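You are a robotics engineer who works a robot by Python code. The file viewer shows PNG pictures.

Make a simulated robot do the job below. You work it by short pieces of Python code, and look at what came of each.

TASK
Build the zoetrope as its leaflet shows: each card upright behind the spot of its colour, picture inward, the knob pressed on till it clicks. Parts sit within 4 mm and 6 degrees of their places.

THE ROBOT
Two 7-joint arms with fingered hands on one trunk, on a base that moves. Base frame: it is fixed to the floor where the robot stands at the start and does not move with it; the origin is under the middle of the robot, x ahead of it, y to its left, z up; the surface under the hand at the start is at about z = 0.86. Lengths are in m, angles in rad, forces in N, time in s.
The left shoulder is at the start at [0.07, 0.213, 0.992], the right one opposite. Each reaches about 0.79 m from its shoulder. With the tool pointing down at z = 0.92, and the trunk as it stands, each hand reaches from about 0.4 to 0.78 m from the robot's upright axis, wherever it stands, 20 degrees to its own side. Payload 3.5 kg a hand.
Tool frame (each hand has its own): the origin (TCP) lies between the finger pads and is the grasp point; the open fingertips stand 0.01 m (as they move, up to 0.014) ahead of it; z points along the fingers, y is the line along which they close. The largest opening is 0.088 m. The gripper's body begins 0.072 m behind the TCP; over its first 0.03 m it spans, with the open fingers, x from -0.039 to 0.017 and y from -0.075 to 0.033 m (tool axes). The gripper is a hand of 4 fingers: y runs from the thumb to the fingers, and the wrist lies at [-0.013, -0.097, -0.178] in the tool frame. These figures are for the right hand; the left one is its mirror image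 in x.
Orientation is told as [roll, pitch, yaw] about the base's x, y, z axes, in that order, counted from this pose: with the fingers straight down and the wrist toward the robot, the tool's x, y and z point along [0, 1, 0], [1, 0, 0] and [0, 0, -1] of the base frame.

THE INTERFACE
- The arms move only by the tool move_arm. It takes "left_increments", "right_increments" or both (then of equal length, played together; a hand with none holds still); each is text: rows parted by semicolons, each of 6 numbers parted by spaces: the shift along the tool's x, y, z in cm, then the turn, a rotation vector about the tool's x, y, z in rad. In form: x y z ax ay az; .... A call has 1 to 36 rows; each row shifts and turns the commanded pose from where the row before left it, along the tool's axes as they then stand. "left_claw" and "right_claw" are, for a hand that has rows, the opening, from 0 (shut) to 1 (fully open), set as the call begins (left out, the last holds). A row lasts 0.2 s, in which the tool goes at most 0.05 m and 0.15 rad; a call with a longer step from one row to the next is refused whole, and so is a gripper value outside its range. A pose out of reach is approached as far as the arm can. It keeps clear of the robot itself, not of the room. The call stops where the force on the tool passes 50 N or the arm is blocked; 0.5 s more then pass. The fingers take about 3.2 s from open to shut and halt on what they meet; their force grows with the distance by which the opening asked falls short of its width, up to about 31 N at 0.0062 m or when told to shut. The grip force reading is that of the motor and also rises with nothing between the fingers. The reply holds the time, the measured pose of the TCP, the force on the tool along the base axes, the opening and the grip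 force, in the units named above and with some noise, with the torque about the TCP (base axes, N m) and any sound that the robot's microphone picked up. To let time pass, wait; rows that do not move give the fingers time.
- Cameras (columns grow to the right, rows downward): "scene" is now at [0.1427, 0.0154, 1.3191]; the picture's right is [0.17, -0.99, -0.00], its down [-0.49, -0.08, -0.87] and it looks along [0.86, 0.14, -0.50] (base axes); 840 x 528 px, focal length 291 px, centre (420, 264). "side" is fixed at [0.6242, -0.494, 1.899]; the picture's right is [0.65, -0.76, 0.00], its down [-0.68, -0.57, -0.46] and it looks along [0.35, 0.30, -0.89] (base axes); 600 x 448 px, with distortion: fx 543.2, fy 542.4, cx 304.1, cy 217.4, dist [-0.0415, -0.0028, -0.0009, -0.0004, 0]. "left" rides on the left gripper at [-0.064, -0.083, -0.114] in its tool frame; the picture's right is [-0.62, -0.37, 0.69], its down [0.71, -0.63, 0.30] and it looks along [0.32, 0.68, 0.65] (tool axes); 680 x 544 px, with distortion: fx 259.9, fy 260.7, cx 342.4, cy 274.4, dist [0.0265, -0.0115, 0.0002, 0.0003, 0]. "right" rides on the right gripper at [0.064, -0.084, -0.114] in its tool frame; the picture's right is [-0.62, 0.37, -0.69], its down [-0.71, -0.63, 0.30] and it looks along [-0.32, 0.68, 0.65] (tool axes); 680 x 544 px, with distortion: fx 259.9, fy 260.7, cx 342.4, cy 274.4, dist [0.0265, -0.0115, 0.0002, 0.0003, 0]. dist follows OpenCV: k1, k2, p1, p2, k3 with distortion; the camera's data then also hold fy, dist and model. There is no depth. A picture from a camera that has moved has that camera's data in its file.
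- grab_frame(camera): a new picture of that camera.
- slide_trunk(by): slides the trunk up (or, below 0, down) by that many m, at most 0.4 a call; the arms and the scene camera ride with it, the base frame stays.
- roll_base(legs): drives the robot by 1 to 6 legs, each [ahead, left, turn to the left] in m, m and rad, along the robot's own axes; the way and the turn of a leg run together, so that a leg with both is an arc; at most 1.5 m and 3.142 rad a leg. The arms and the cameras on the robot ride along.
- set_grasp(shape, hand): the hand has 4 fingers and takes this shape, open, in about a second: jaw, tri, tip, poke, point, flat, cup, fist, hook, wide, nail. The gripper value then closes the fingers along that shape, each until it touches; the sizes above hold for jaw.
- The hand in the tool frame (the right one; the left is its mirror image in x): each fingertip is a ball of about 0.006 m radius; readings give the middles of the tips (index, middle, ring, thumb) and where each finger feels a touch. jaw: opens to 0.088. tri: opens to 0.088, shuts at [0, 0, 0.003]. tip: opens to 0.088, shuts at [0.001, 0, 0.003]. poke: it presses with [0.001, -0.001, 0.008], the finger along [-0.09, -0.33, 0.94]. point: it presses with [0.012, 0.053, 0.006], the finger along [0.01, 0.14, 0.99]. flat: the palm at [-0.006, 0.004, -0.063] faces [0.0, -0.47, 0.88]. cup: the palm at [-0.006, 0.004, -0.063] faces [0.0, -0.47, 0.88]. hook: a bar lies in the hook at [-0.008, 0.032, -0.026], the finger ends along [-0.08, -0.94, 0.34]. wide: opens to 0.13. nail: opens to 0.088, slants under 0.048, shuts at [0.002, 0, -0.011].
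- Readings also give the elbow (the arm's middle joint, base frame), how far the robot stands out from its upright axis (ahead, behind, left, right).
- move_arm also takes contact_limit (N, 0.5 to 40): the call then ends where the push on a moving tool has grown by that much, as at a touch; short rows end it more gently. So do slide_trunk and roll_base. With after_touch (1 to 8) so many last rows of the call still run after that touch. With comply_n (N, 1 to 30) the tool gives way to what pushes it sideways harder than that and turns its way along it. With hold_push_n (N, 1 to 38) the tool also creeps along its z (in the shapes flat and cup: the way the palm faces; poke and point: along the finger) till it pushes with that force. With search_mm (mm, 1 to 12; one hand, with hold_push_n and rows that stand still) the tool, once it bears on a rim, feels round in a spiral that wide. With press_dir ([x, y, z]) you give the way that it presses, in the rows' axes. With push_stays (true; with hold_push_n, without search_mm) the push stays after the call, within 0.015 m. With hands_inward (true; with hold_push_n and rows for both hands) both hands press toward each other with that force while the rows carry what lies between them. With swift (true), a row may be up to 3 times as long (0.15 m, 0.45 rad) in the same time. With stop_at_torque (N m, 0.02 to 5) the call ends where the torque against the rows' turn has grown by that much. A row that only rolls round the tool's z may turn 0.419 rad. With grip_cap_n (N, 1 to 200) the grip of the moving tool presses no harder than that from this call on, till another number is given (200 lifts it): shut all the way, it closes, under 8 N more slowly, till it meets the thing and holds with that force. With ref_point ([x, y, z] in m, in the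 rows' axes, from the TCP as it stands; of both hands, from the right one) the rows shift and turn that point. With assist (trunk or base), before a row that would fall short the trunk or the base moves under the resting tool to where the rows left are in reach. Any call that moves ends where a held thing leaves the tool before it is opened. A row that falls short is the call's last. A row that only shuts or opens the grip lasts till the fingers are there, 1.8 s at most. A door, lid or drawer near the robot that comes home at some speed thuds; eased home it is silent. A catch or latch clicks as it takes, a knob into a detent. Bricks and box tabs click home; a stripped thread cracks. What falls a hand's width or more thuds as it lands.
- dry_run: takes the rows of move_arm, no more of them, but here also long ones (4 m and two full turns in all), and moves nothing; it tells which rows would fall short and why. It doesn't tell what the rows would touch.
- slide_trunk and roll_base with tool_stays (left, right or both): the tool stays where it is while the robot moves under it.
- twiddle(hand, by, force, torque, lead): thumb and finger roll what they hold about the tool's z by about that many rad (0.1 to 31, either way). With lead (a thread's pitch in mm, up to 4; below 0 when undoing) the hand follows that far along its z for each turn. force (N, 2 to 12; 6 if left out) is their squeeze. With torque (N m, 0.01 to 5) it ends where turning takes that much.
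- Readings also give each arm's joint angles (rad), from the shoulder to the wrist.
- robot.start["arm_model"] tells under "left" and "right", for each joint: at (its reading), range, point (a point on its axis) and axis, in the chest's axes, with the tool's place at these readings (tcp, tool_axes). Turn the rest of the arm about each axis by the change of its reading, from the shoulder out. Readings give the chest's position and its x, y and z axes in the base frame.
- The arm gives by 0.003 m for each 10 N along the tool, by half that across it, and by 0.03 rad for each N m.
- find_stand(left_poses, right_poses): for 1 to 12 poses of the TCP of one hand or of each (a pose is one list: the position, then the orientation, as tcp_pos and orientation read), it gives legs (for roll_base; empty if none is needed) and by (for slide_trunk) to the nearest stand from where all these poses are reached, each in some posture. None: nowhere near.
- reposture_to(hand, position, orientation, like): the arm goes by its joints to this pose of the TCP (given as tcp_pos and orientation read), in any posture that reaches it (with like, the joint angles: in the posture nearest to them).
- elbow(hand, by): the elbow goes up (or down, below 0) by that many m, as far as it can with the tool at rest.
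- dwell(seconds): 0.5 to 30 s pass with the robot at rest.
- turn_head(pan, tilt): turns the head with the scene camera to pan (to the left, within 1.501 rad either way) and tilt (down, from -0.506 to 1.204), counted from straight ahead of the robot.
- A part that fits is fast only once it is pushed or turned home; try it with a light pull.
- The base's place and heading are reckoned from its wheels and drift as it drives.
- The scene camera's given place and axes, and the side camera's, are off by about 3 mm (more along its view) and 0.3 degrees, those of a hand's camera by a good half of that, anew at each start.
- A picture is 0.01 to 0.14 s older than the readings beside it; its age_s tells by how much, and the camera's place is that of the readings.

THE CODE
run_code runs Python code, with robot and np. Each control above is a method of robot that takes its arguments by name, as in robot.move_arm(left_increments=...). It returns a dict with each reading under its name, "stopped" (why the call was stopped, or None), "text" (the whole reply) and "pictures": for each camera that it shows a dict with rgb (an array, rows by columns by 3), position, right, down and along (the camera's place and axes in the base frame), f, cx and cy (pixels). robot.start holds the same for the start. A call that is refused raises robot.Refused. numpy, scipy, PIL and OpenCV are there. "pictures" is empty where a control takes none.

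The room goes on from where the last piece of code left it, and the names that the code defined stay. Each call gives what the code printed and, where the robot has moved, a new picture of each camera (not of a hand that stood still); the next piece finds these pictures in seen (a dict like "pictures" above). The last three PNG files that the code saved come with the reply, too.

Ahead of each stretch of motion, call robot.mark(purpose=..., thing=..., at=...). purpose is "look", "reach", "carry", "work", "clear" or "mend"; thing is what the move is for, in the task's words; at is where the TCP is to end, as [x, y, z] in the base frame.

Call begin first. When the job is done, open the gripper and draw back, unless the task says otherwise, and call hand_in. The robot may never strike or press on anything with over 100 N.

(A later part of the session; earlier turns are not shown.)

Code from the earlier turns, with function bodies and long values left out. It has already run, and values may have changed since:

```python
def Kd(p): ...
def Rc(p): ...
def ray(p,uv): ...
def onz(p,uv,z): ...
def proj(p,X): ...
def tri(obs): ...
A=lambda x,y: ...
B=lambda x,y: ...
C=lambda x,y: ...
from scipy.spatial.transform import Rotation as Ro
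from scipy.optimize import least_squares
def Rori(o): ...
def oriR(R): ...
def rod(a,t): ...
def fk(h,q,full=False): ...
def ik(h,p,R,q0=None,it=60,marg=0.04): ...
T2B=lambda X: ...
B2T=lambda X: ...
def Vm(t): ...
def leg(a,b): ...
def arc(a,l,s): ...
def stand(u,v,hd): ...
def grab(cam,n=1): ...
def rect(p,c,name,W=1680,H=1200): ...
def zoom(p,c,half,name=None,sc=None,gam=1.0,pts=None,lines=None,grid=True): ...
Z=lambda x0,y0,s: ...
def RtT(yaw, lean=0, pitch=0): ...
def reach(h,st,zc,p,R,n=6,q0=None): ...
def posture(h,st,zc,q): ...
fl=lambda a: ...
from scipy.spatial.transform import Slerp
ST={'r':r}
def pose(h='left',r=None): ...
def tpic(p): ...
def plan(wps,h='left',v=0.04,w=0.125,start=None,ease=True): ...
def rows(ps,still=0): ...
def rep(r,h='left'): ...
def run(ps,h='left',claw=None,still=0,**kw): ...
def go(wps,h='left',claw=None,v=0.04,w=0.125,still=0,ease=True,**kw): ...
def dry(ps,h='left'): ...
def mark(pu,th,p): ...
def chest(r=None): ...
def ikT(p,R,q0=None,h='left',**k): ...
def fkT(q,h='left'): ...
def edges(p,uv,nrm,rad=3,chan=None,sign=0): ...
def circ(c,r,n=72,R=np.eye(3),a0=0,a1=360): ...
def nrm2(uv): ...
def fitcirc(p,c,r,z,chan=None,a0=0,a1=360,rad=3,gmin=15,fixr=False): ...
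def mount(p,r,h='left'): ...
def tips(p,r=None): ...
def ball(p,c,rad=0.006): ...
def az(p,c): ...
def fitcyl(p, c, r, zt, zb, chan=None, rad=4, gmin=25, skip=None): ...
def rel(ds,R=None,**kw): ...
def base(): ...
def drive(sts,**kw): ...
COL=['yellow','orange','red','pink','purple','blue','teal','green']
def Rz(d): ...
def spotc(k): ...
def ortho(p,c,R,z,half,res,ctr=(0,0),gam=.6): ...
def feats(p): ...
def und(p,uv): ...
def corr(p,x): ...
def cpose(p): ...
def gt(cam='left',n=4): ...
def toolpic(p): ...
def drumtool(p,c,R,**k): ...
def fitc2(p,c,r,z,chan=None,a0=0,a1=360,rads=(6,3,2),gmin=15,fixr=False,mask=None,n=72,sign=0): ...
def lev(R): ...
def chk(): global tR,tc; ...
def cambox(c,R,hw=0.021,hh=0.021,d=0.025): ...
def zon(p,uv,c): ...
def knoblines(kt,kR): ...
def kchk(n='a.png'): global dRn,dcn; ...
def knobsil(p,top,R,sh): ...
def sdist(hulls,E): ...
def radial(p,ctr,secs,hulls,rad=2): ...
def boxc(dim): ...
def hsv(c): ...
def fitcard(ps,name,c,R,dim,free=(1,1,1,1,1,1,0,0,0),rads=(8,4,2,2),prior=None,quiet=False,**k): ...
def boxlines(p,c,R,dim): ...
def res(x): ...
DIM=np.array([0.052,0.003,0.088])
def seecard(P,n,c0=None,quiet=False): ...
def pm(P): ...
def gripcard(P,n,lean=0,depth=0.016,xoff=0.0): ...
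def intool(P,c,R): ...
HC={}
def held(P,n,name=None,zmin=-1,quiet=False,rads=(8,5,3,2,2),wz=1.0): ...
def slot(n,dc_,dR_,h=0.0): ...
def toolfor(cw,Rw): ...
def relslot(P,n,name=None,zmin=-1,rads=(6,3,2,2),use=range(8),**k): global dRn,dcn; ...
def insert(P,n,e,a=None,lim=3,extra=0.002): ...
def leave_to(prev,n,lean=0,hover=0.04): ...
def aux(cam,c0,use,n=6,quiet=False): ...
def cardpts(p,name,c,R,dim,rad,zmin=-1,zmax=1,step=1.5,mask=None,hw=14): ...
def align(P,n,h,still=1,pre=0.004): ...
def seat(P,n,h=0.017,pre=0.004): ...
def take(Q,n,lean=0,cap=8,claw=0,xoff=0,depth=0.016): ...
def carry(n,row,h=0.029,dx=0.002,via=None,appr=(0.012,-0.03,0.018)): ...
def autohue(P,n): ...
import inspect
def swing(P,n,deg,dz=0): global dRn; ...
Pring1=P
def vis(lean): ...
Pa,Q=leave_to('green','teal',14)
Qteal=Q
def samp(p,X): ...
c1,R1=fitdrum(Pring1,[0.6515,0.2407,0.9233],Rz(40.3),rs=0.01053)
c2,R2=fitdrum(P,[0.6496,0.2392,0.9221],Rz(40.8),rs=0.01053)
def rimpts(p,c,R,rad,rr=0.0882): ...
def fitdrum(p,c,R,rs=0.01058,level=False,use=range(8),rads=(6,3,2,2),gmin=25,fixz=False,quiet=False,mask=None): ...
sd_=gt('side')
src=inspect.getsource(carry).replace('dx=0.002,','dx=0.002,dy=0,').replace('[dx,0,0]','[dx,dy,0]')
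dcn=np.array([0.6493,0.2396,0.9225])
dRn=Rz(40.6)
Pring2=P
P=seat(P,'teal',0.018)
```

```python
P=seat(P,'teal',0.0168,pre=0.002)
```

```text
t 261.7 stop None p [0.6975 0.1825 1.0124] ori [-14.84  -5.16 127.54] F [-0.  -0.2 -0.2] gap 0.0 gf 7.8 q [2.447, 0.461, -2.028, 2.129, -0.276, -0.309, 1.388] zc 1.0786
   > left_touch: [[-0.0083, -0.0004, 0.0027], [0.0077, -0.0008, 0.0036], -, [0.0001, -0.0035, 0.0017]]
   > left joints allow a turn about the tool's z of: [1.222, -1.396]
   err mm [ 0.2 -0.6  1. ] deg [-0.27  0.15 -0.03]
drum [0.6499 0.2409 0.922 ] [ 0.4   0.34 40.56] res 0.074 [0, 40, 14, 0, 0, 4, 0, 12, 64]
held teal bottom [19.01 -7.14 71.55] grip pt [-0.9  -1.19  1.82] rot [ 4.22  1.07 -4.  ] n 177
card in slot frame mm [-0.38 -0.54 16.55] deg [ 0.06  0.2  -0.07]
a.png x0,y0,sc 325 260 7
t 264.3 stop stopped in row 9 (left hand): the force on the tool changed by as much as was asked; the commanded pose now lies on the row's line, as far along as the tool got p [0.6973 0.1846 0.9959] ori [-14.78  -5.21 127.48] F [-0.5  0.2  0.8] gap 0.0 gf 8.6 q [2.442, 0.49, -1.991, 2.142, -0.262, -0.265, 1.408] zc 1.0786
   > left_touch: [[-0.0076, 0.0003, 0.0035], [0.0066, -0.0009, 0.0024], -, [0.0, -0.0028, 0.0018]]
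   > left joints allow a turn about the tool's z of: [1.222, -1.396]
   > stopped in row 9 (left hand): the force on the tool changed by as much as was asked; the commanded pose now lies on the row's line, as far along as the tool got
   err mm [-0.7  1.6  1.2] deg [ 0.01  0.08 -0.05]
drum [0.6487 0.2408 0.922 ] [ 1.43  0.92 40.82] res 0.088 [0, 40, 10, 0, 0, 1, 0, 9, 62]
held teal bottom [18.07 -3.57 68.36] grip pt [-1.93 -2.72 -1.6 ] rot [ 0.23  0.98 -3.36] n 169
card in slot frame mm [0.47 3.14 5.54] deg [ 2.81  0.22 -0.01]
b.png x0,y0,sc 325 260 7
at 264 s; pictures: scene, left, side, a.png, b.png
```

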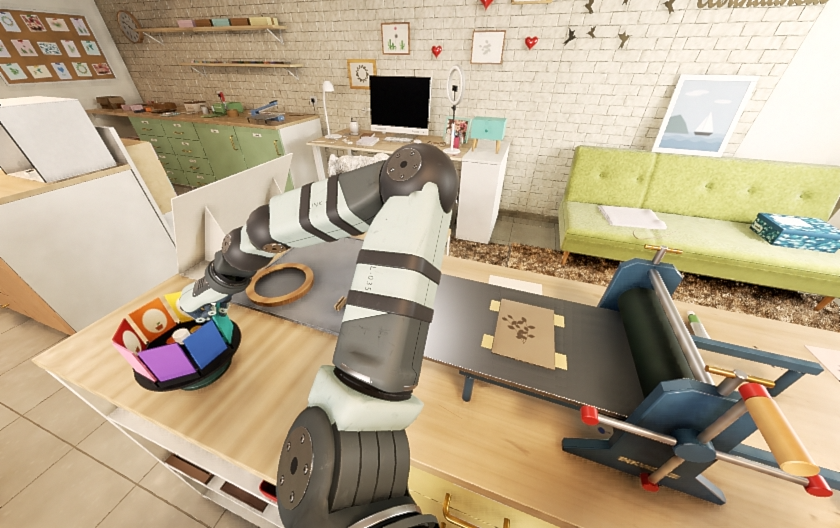

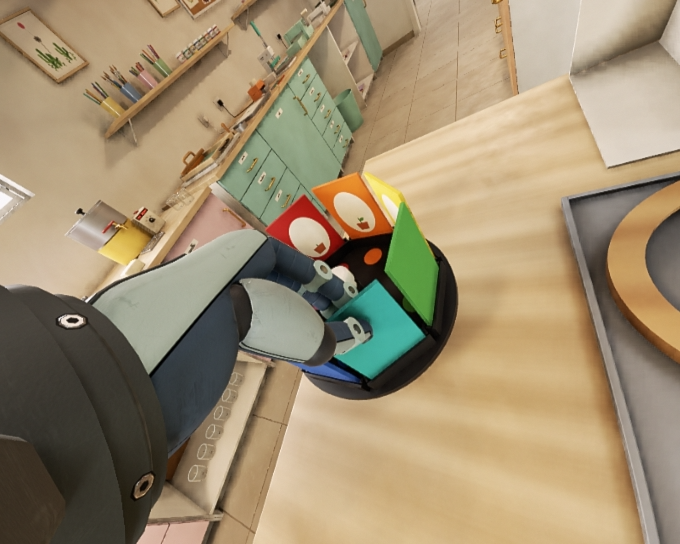

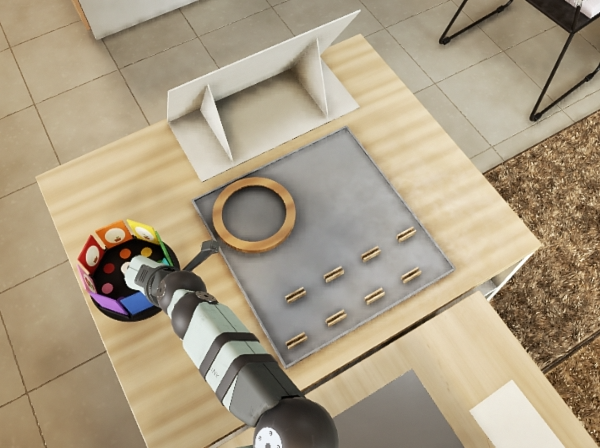

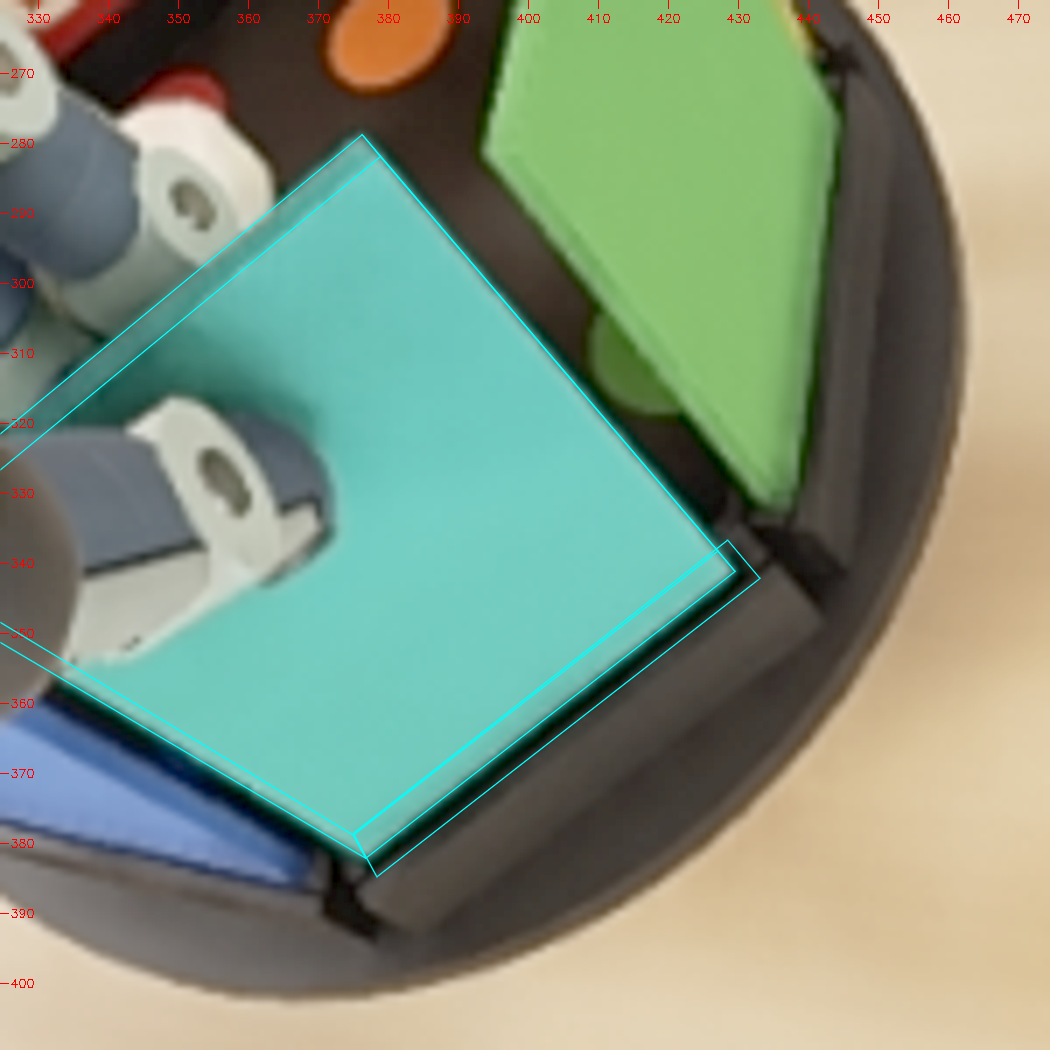

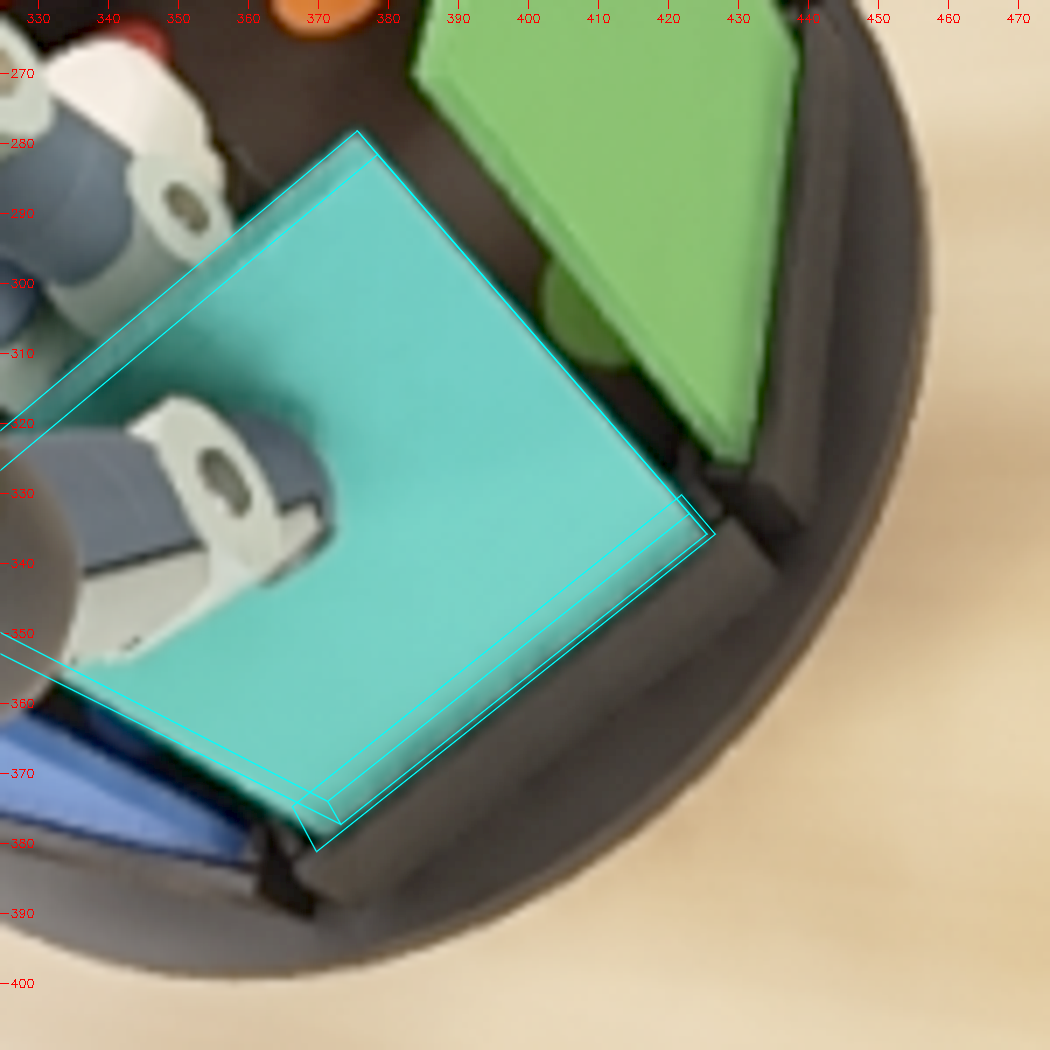

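```python
Pring3=P
sd_=gt('side')
def ringlines(p,c,R,dm):
    return [proj(p,circ([0,0,z],r,121)@R.T+c) for r in dm[:2] for z in (0,-dm[2])]
def ringpts(p,c,R,dm,rad,mask=None,gmin=12):
    o=R.T@(p['position']-c);L=[];E=[];N=[];Hh,Ww=p['rgb'].shape[:2]
    for io in (0,1):
        for tb in (0,1):
            u=circ([0,0,0],1,241);l=u*dm[io]+[0,0,-dm[2]*tb];X=l@R.T+c;uv=proj(p,X);n=nrm2(uv)
            fr=((X-p['position'])@p['along'])/np.linalg.norm(X-p['position'],axis=1)>0.4
            n*=np.sign(((proj(p,(l+u*0.001)@R.T+c)-uv)*n).sum(1))[:,None]*(1 if io==0 else -1)
            f=((o-l)*u).sum(1)*(1 if io==0 else -1)
            v=fr&((f>0.004) if tb else (f<-0.004))&(uv[:,0]>6)&(uv[:,1]>6)&(uv[:,0]<Ww-7)&(uv[:,1]<Hh-7)
            if io==1 and tb==1:
                Y=l+(o-l)*(dm[2]/(o[2]+dm[2]));v&=np.linalg.norm(Y[:,:2],axis=1)<dm[1]-0.001
            if not v.any():continue
            u,uv,n=u[v],uv[v],n[v]
            e,g=edges(p,uv,n,rad,chan=None);ci,co=samp(p,e-2.5*n),samp(p,e+2.5*n)
            sat=lambda x:(x[:,0]-x[:,2])/(x[:,0]+8)
            ok=(g>gmin)&(sat(ci)>0.4)&(ci[:,1]>ci[:,2])&(ci[:,1]>0.45*ci[:,0])&(ci[:,1]<0.86*ci[:,0])
            if mask is not None:ok&=mask(e)
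            L+=[np.c_[u[ok,:2],np.full(ok.sum(),io),np.full(ok.sum(),tb)]];E+=[e[ok]];N+=[n[ok]]
    return tuple(map(np.vstack,(L,E,N)))
def fitring(ps,c,R,dm,free=(1,1,1,0,0,0,0,0),rads=(8,4,2,2),mask=None,prior=None,quiet=False):
    if isinstance(ps,dict):ps=[ps]
    c=np.array(c,float);dm=np.array(dm,float);fr=np.array(free,bool);scl=np.r_[[1e-3]*3,[1e-2]*2,[1e-3]*3];x=np.zeros(fr.sum())
    def un(y):
        x=np.zeros(8);x[fr]=y;x*=scl;return c+x[:3],R@Ro.from_rotvec([*x[3:5],0]).as_matrix(),dm+x[5:]
    for rad in rads:
        ob=[ringpts(p,*un(x),rad,mask) for p in ps]
        def res(y):
            cc,RR,dd=un(y);o=[((proj(p,np.c_[L[:,:2]*dd[L[:,2].astype(int)][:,None],-dd[2]*L[:,3]]@RR.T+cc)-E)*N).sum(1) for p,(L,E,N) in zip(ps,ob)]
            fs=0.4 if rad<=2 else 1.5;e=np.concatenate(o)/fs;e=np.sign(e)*np.sqrt(np.log1p(e*e))*.5
            return np.r_[e,y*0.005,prior(cc,RR) if prior else []]
        s=least_squares(res,x,jac='3-point');x=s.x
    cc,RR,dd=un(x)
    if not quiet:print('ring',cc,'axis',RR[:,2].round(4),dd*1e3,'n',[len(o[0]) for o in ob],'res',(np.median(abs(s.fun))*.8).round(3))
    return cc,RR,dd,ob
RD=np.array([0.0885,0.0685,0.016])
o=fitring(sd_,[0.931,0.271,0.882],np.eye(3),RD,(1,1,0,0,0,1,1,1),rads=(4,3,2,2))
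zoom(sd_,(254,214),55,'c.png',9,lines=ringlines(sd_,*o[:3]))
for nm,p_ in (('r1',Pring1),('r2',Pring2),('r3',Pring3),('qt',Qteal)):
    o=fitring(p_,[0.921,0.265,0.881],np.eye(3),RD,(1,1,0,0,0,1,1,1))
    if nm=='r1':zoom(p_,(575,80),(105,80),'a.png',5,lines=ringlines(p_,*o[:3]))
    if nm=='qt':zoom(p_,(350,230),70,'b.png',7,lines=ringlines(p_,*o[:3]))
```

```text
ring [0.9314 0.2723 0.882 ] axis [0. 0. 1.] [88.1101 68.6944  0.9253] n [351] res 0.081
c.png x0,y0,sc 199 159 9
ring [0.924  0.2662 0.881 ] axis [0. 0. 1.] [88.0482 69.147  15.3621] n [194] res 0.122
a.png x0,y0,sc 470 0 5
ring [0.9211 0.2652 0.881 ] axis [0. 0. 1.] [87.3431 68.2539 -0.1199] n [105] res 0.063
ring [0.9222 0.2656 0.881 ] axis [0. 0. 1.] [88.0738 69.1069 14.8882] n [105] res 0.105
ring [0.9247 0.2677 0.881 ] axis [0. 0. 1.] [87.3647 69.1077  4.5694] n [329] res 0.198
b.png x0,y0,sc 280 160 7
at 264 s; pictures: c.png, a.png, b.png
```

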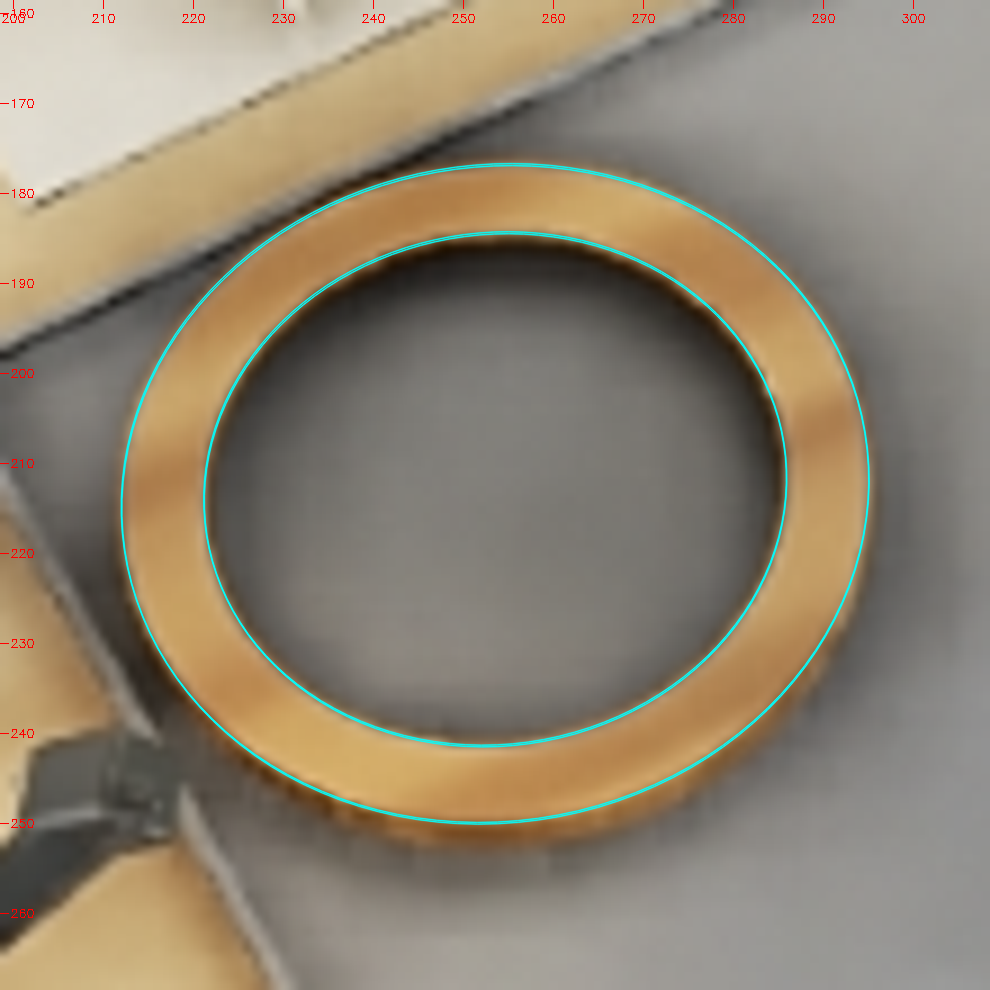

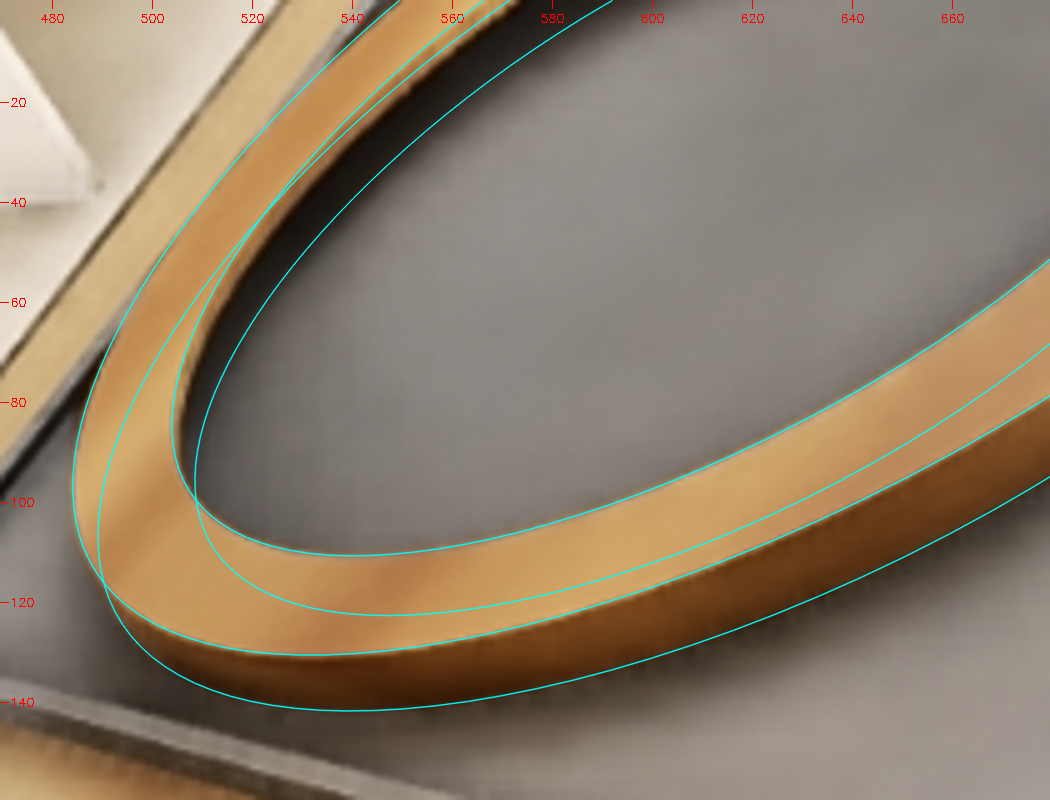

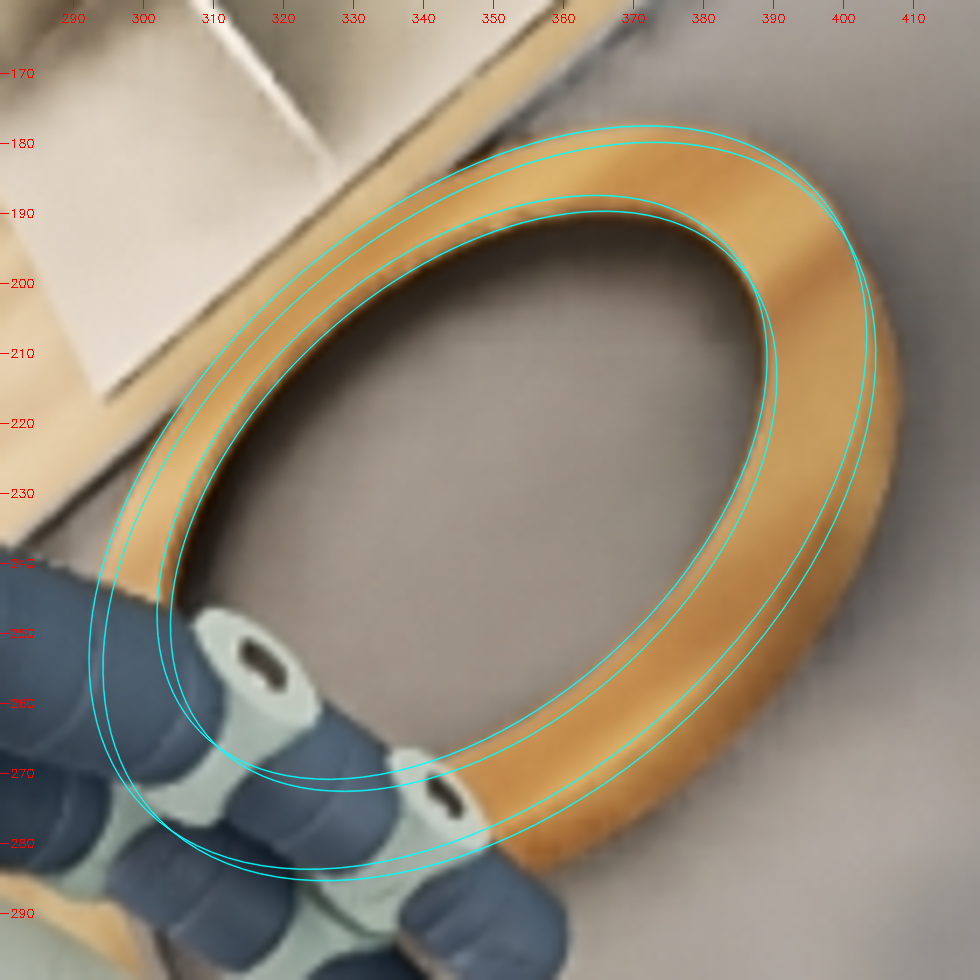

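```python
RC=np.array([0.924,0.2665,0.880]);YW=108.2
def gripring(c,dz=-0.0036):
    a_=np.radians(YW+180);Rn=RtT(YW);g=np.array(c)+[0.0785*np.cos(a_),0.0785*np.sin(a_),dz];return g-Rn@[0,-0.0003,0.003],Rn
p,R=pose();g,Rn=gripring(RC)
mid=(p+g)/2;mid[2]=1.025;Rm=Slerp([0,1],Ro.from_matrix([R,Rn]))(0.6).as_matrix()
wp=[(p+[0,0,0.036],R),(mid,Rm),(g+[-0.002,0,0.035],Rn)]
d=robot.dry_run(left_increments=rows(plan(wp)+[(g,Rn)]));print(d['text'])
if 'every row' in d['text']:
    mark('clear','teal card',p+[0,0,0.04]);run([pose()],claw=0.022/0.088,still=1)
    Pa=gt();dcn,dRn=fitdrum(Pa,dcn,dRn)
    zoom(Pa,(360,280),120,'a.png',4,gam=.6,lines=sum([boxlines(Pa,*slot(n,dcn,dRn),DIM) for n in ('teal','green','yellow','orange','red')],[]))
    mark('reach','ring',g);r=run(plan(wp),claw=0.036/0.088,still=1);Q=gt()
```

```text
every row is in reach
left fingertips at the last pose, as now bent (base frame): [[0.965, -0.14, 0.875], [0.951, -0.141, 0.875], [0.936, -0.147, 0.934], [0.957, -0.152, 0.877]]
t 265.8 stop None p [0.6986 0.1833 0.9949] ori [-14.78  -5.21 127.48] F [ 0.1 -0.7  0.1] gap 0.0212 gf 0.0 q [2.44, 0.49, -1.988, 2.143, -0.262, -0.264, 1.41] zc 1.0786
   > left_mean force: [0.16, 0.07, 0.42]
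   > right_mean force: [0.07, 0.01, 0.12]
   > left joints allow a turn about the tool's z of: [1.222, -1.396]
drum [0.6496 0.2405 0.9229] [ 0.3   0.34 40.99] res 0.082 [0, 35, 4, 14, 0, 0, 0, 10, 63]
a.png x0,y0,sc 240 160 4
t 268.8 stop None p [0.9456 0.1897 0.9147] ori [ -0.11  -0.4  108.  ] F [ 0.4  0.  -0.5] gap 0.0332 gf 0.0 q [2.314, 0.867, -1.491, 1.173, -0.213, -0.817, 1.468] zc 1.0803
   > left joints allow a turn about the tool's z of: [1.92, -0.698]
   err mm [-0.9 -2.5  0.3] deg [ 0.42  0.02 -0.2 ]
at 269 s; pictures: scene, left, side, a.png
```

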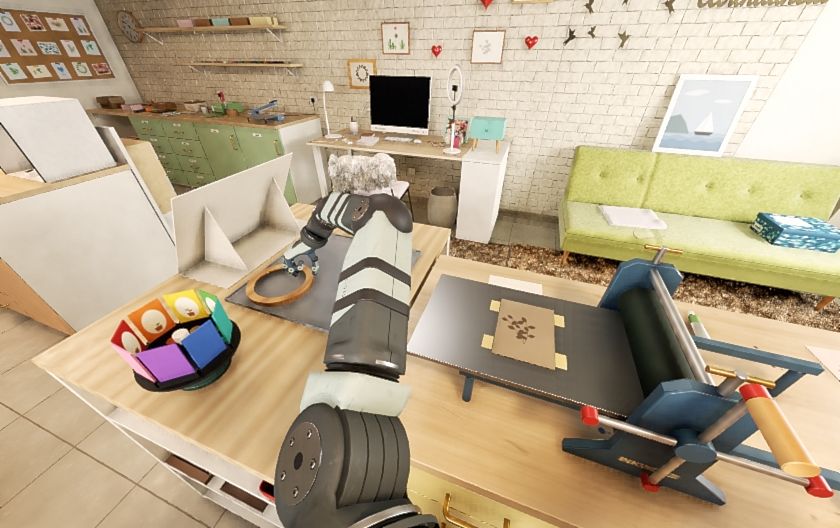

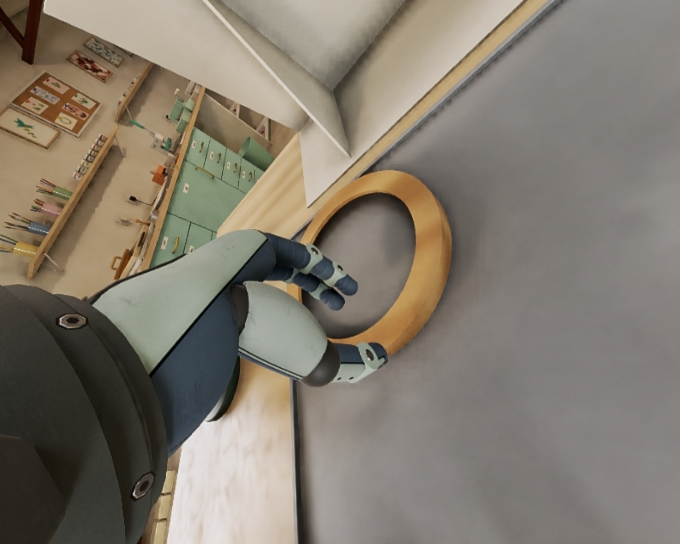

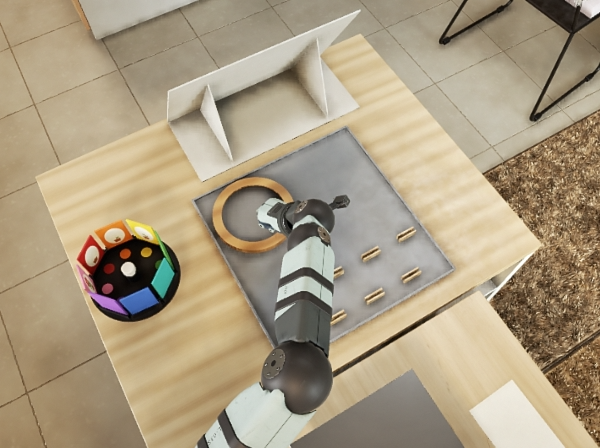

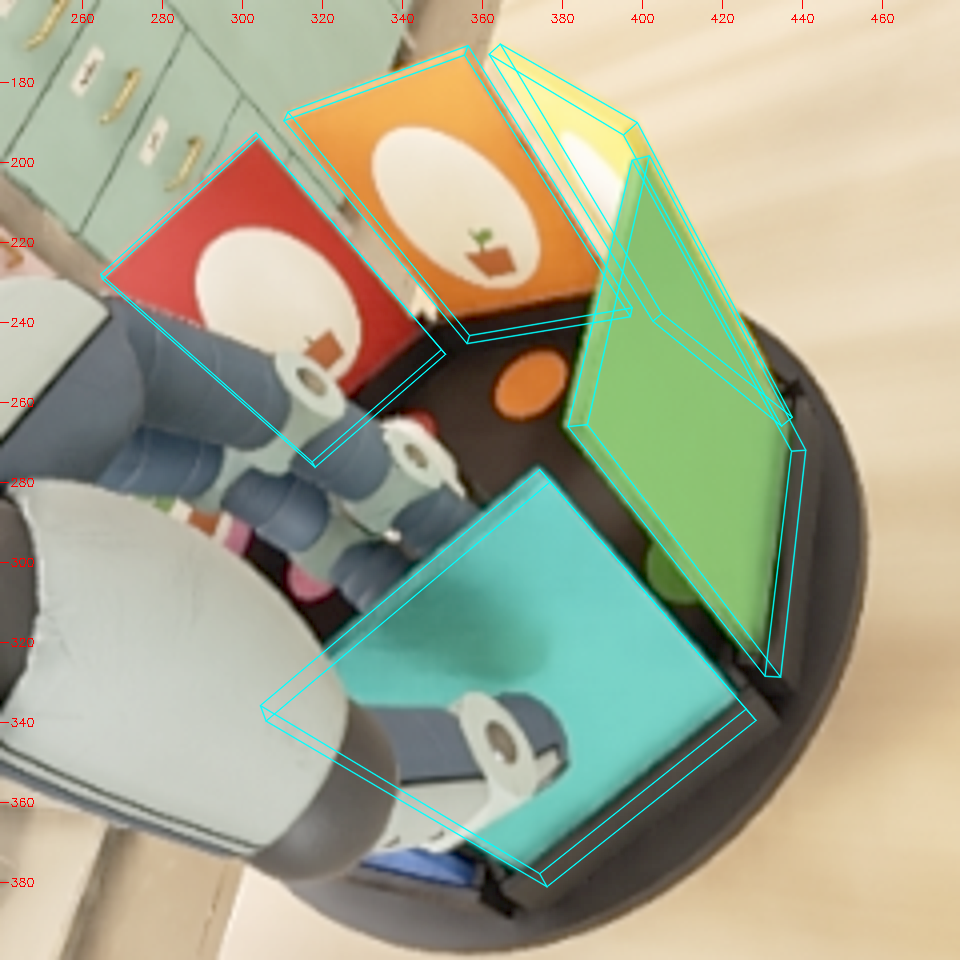

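```python
Pteal=Pa
# dims: Ro, Ri, h, t
def rloc(L,dd): return np.c_[L[:,:2]*dd[L[:,2].astype(int)][:,None],-dd[2+L[:,2].astype(int)]*L[:,3]]
def ringlines(p,c,R,dm):
    o=R.T@(p['position']-c);out=[]
    for io in (0,1):
        out.append(proj(p,circ([0,0,0],dm[io],121)@R.T+c))
        a_=np.degrees(np.arctan2(o[1],o[0]));w_=np.degrees(np.arccos(min(1,dm[io]/np.hypot(*o[:2]))))
        out.append(proj(p,circ([0,0,-dm[2+io]],dm[io],61,a0=a_-w_ if io==0 else a_+w_,a1=a_+w_ if io==0 else a_+360-w_)@R.T+c))
    return out
def ringpts(p,c,R,dm,rad,mask=None,gmin=12):
    o=R.T@(p['position']-c);L=[];E=[];N=[];Hh,Ww=p['rgb'].shape[:2]
    for io in (0,1):
        for tb in (0,1):
            u=circ([0,0,0],1,241);l=u*dm[io]+[0,0,-dm[2+io]*tb];X=l@R.T+c;uv=proj(p,X);n=nrm2(uv)
            fr=((X-p['position'])@p['along'])/np.linalg.norm(X-p['position'],axis=1)>0.4
            n*=np.sign(((proj(p,(l+u*0.001)@R.T+c)-uv)*n).sum(1))[:,None]*(1 if io==0 else -1)
            f=((o-l)*u).sum(1)*(1 if io==0 else -1)
            v=fr&((f>0.004) if tb else (f<-0.004))&(uv[:,0]>6)&(uv[:,1]>6)&(uv[:,0]<Ww-7)&(uv[:,1]<Hh-7)
            if not v.any():continue
            u,uv,n=u[v],uv[v],n[v]
            e,g=edges(p,uv,n,rad,chan=None);ci,co=samp(p,e-2.*n),samp(p,e+2.*n)
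            sat=lambda x:(x[:,0]-x[:,2])/(x[:,0]+8)
            ok=(g>gmin)&(sat(ci)>0.4)&(ci[:,1]>ci[:,2])&(ci[:,1]>0.45*ci[:,0])&(ci[:,1]<0.86*ci[:,0])
            if mask is not None:ok&=mask(e)
            L+=[np.c_[u[ok,:2],np.full(ok.sum(),io),np.full(ok.sum(),tb)]];E+=[e[ok]];N+=[n[ok]]
    return tuple(map(np.vstack,(L,E,N)))
def fitring(ps,c,R,dm,free=(1,1,1,0,0,0,0,0,0),rads=(8,4,2,2),mask=None,prior=None,quiet=False):
    if isinstance(ps,dict):ps=[ps]
    c=np.array(c,float);dm=np.array(dm,float);fr=np.array(free,bool);scl=np.r_[[1e-3]*3,[1e-2]*2,[1e-3]*4];x=np.zeros(fr.sum())
    def un(y):
        x=np.zeros(9);x[fr]=y;x*=scl;return c+x[:3],R@Ro.from_rotvec([*x[3:5],0]).as_matrix(),dm+x[5:]
    for rad in rads:
        ob=[ringpts(p,*un(x),rad,mask) for p in ps]
        def res(y):
            cc,RR,dd=un(y);o=[((proj(p,rloc(L,dd)@RR.T+cc)-E)*N).sum(1) for p,(L,E,N) in zip(ps,ob)]
            fs=0.4 if rad<=2 else 1.5;e=np.concatenate(o)/fs;e=np.sign(e)*np.sqrt(np.log1p(e*e))*.5
            return np.r_[e,y*0.005,prior(cc,RR) if prior else []]
        s=least_squares(res,x,jac='3-point');x=s.x
    cc,RR,dd=un(x)
    if not quiet:print('ring',cc,'axis',RR[:,2].round(4),dd*1e3,'n',[len(o[0]) for o in ob],'res',(np.median(abs(s.fun))*.8).round(3))
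    return cc,RR,dd,ob
RD=np.array([0.088,0.069,0.0155,0.004])
o=fitring(Q,RC,np.eye(3),RD,(1,1,0,0,0,0,0,0,0))
o=fitring(Q,o[0],np.eye(3),RD,(1,1,0,0,0,1,1,1,1),rads=(3,2,2))
zoom(Q,(375,265),100,'a.png',5,lines=ringlines(Q,*o[:3]))
o2=fitring([Q,Qteal,Pring1,Pring3],o[0],np.eye(3),RD,(1,1,1,0,0,1,1,1,1),rads=(3,2,2))
o3=fitring([Q,Qteal],o[0],np.eye(3),RD,(1,1,1,0,0,1,1,1,1),rads=(3,2,2))
o4=fitring(sd_,[0.9314,0.2723,0.881],np.eye(3),RD,(1,1,0,0,0,1,1,0,0),rads=(2,2))
print(ST['r']['left_fingertips'])
```

```text
ring [0.9223 0.2684 0.88  ] axis [0. 0. 1.] [88.  69.  15.5  4. ] n [323] res 0.143
ring [0.922  0.2685 0.88  ] axis [0. 0. 1.] [88.4666 69.2464 15.0727  4.3837] n [322] res 0.102
a.png x0,y0,sc 275 165 5
ring [0.9231 0.267  0.8816] axis [0. 0. 1.] [87.4355 68.6804 15.9129  4.6944] n [322, 333, 242, 108] res 0.358
ring [0.9247 0.2652 0.8836] axis [0. 0. 1.] [86.3089 67.6625 14.9741  4.4634] n [321, 338] res 0.211
ring [0.9318 0.2736 0.881 ] axis [0. 0. 1.] [87.5386 69.1942 15.5     4.    ] n [481] res 0.136
[[-0.0075, 0.0233, 0.0049], [0.0071, 0.0245, 0.0043], [0.0211, -0.006, -0.0474], [0.0001, -0.0236, 0.0028]]
at 269 s; pictures: a.png
```

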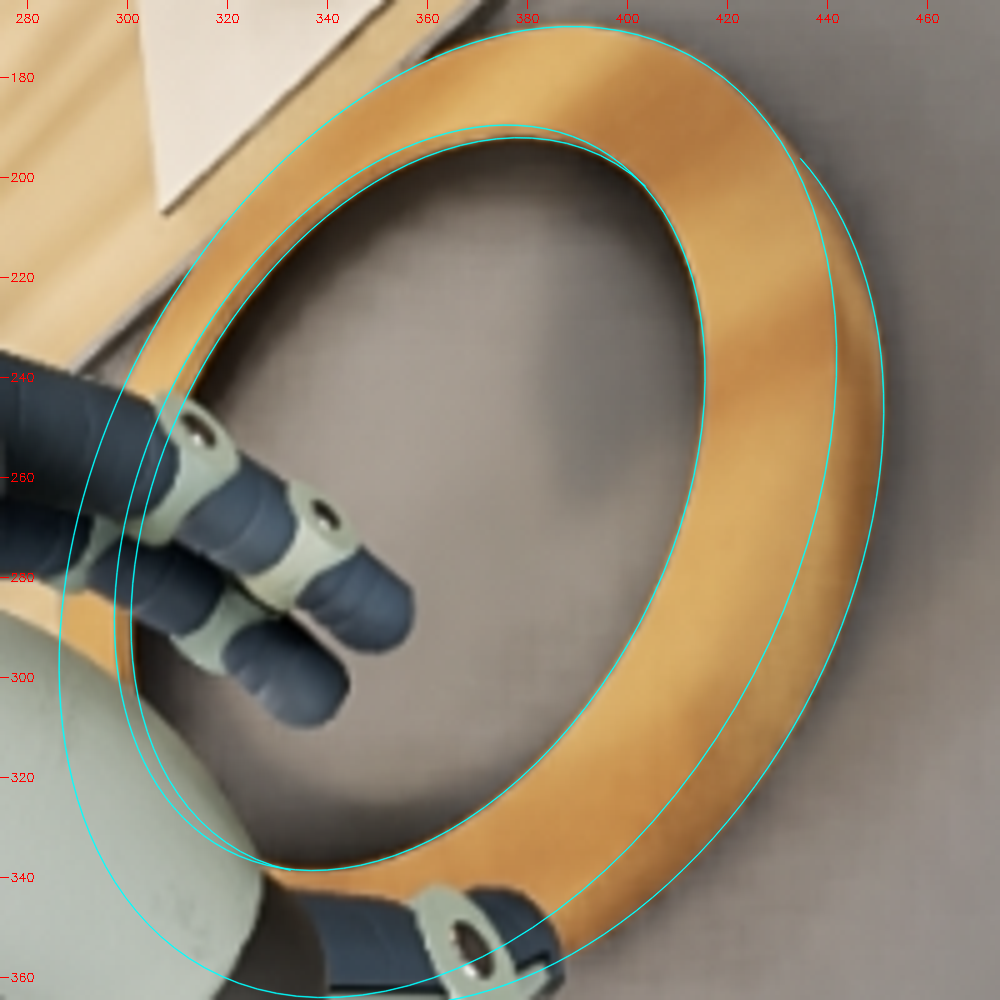

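```python
RD=np.array([0.0881,0.0689,0.0152,0.0043])
o=fitring(Q,RC,np.eye(3),RD,(1,1,1,0,0,0,0,0,0));RC=o[0]
g,Rn=gripring(RC);t,Rt=cpose(Q);print(g-t)
r=run(plan([(g+[0,0,0.022],Rn),(g+[0,0,0.0008],Rn)],start=(t,Rt),v=0.015),still=1)
P=gt();o=fitring(P,RC,np.eye(3),RD,(1,1,1,0,0,0,0,0,0));g,Rn=gripring(o[0]);print('left',g-cpose(P)[0],r['left_fingertips'])
o3=fitring([Q,P],o[0],np.eye(3),RD,(1,1,1,0,0,1,1,1,1),rads=(3,2,2))
zoom(P,(365,245),115,'a.png',5,lines=ringlines(P,*o[:3]))
```

```text
ring [0.9225 0.268  0.8806] axis [0. 0. 1.] [88.1 68.9 15.2  4.3] n [322] res 0.119
[ 0.0011  0.0019 -0.0372]
t 270.0 stop None p [0.9469 0.1932 0.8791] ori [ -0.06   0.23 108.58] F [ 0.5 -0.  -0.2] gap 0.0332 gf 0.1 q [2.251, 0.932, -1.4, 1.14, -0.178, -0.785, 1.491] zc 1.0803
   > left joints allow a turn about the tool's z of: [1.92, -0.524]
   err mm [ 0.  -0.4 -1.7] deg [-0.2  -0.13  0.38]
ring [0.9228 0.2674 0.8792] axis [0. 0. 1.] [88.1 68.9 15.2  4.3] n [287] res 0.112
left [-0.0008 -0.0012 -0.0006] [[-0.0075, 0.0233, 0.0049], [0.0071, 0.0245, 0.0043], [0.0211, -0.006, -0.0474], [0.0001, -0.0236, 0.0028]]
ring [0.9158 0.2762 0.8717] axis [0. 0. 1.] [93.427  73.096  16.0037  4.5055] n [323, 288] res 0.126
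a.png x0,y0,sc 250 130 5
at 270 s; pictures: scene, left, side, a.png
```

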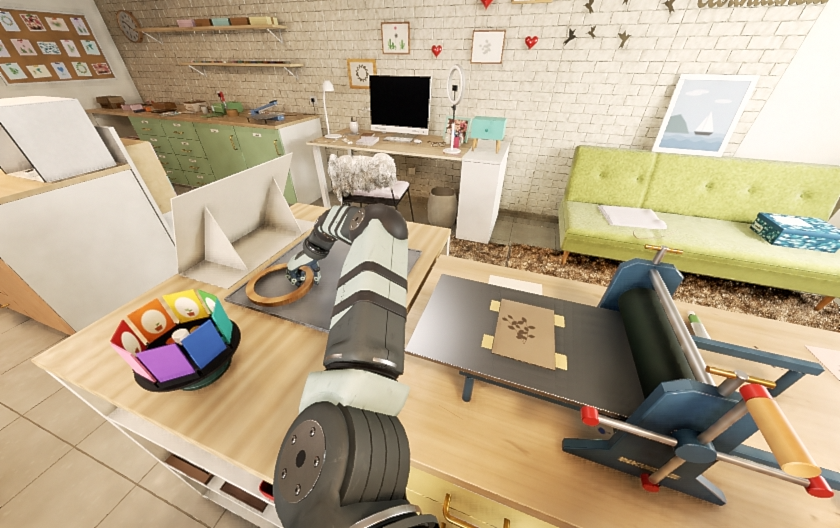

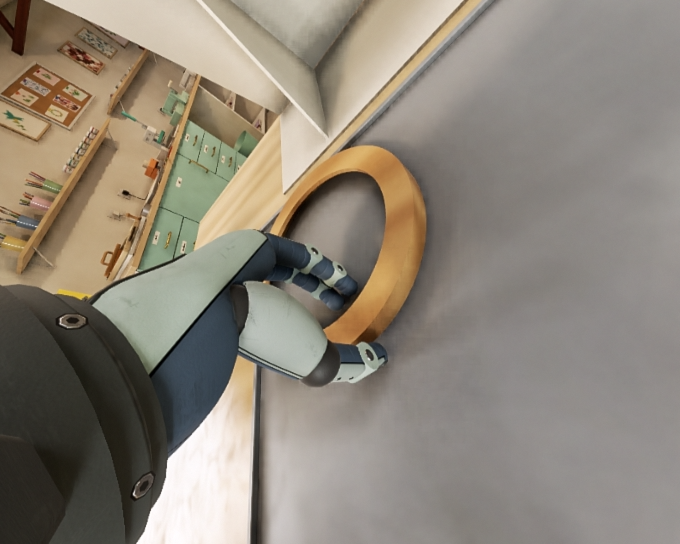

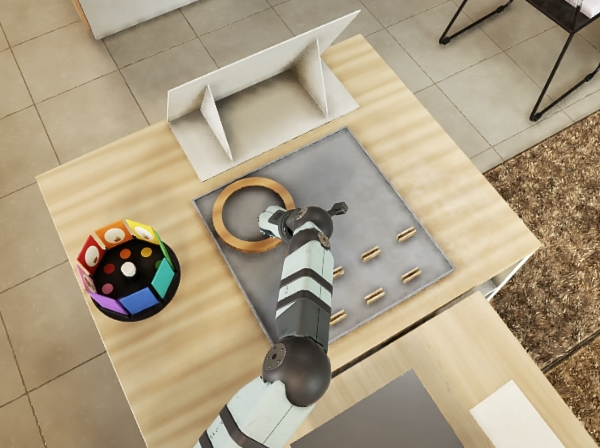

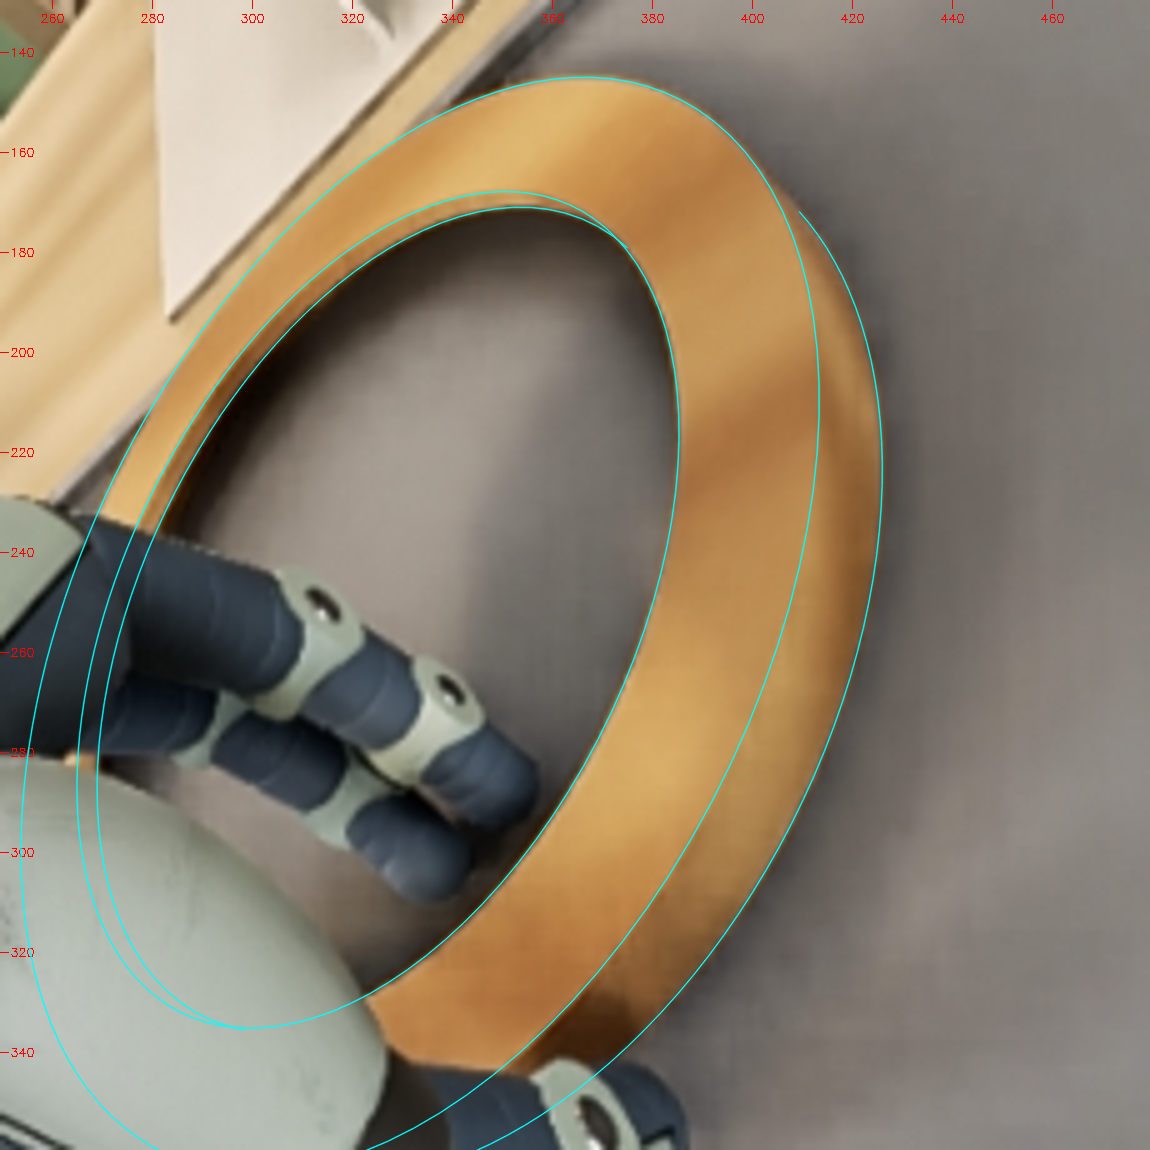

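```python
def heldring(P,name=None,rads=(8,4,2,2)):
    T_=toolpic(P);o=fitring(T_,*HC['ring'],RD,(1,1,1,1,1,0,0,0,0),rads=rads,quiet=True);HC['ring']=o[:2];c,R=o[:2];t,Rt=cpose(P)
    print('ring in tool',(c*1e3).round(2),'grip pt',((c-R[:,1]*0.0785)*1e3).round(2),'tilt',np.degrees(R[:2,2]).round(2),'| world',t+Rt@c,'tilt',np.degrees((Rt@R)[:2,2]).round(2),len(o[3][0][0]))
    if name:zoom(P,(365,255),125,name,4,lines=ringlines(T_,*o[:3]))
    return t+Rt@c,Rt@R
t,Rt=cpose(P);HC['ring']=(Rt.T@(o[0]-t),Rt.T@Rz(YW-90));heldring(P)
r=rel([[0,-0.001,-0.0006]],claw=0,still=7,grip_cap_n=11);print(r['left_fingertips'])
P=gt();heldring(P,'a.png')
if r['left_finger_gap']>0.012:
    mark('carry','ring',[0.673,0.165,1.015])
    r=rel([[0,0,0.004],[0,0,0.008],[0,0,0.012],[0,0,0.008]],still=1);print(r['left_fingertips'])
    P=gt();heldring(P,'b.png',rads=(14,8,4,2,2))
```

```text
ring in tool [ 0.76 77.54 -0.07] grip pt [ 1.18 -0.96  0.43] tilt [ 0.08 -0.36] | world [0.9227 0.2676 0.8789] tilt [-0.16 -0.14] 286
t 272.1 stop None p [0.9466 0.1929 0.8778] ori [ -0.06   0.34 108.58] F [0.4 0.1 0.5] gap 0.0089 gf 11.3 q [2.25, 0.934, -1.396, 1.138, -0.178, -0.785, 1.491] zc 1.0803
   > left_mean force: [-0.1, 0.05, -0.03]
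   > left_touch: [[-0.0078, 0.0111, -0.0087], [0.0088, 0.0023, 0.0008], -, [-0.0009, -0.0056, 0.0001]]
   > right_mean force: [0.12, 0.15, -0.16]
   > left joints allow a turn about the tool's z of: [1.92, -0.524]
   err mm [-0.3  0.7 -0.7] deg [-0.11 -0.04  0.  ]
[[-0.0066, 0.0067, 0.0029], [0.0087, 0.0059, 0.0026], [0.0207, -0.0054, -0.0529], [-0.0002, -0.0091, 0.0007]]
ring in tool [-7.73 85.74 -4.98] grip pt [-7.31  7.24 -4.01] tilt [-1.09 -0.71] | world [0.9283 0.2786 0.8838] tilt [ 1.1  -0.03] 127
a.png x0,y0,sc 240 130 4
at 272 s; pictures: scene, left, side, a.png
```

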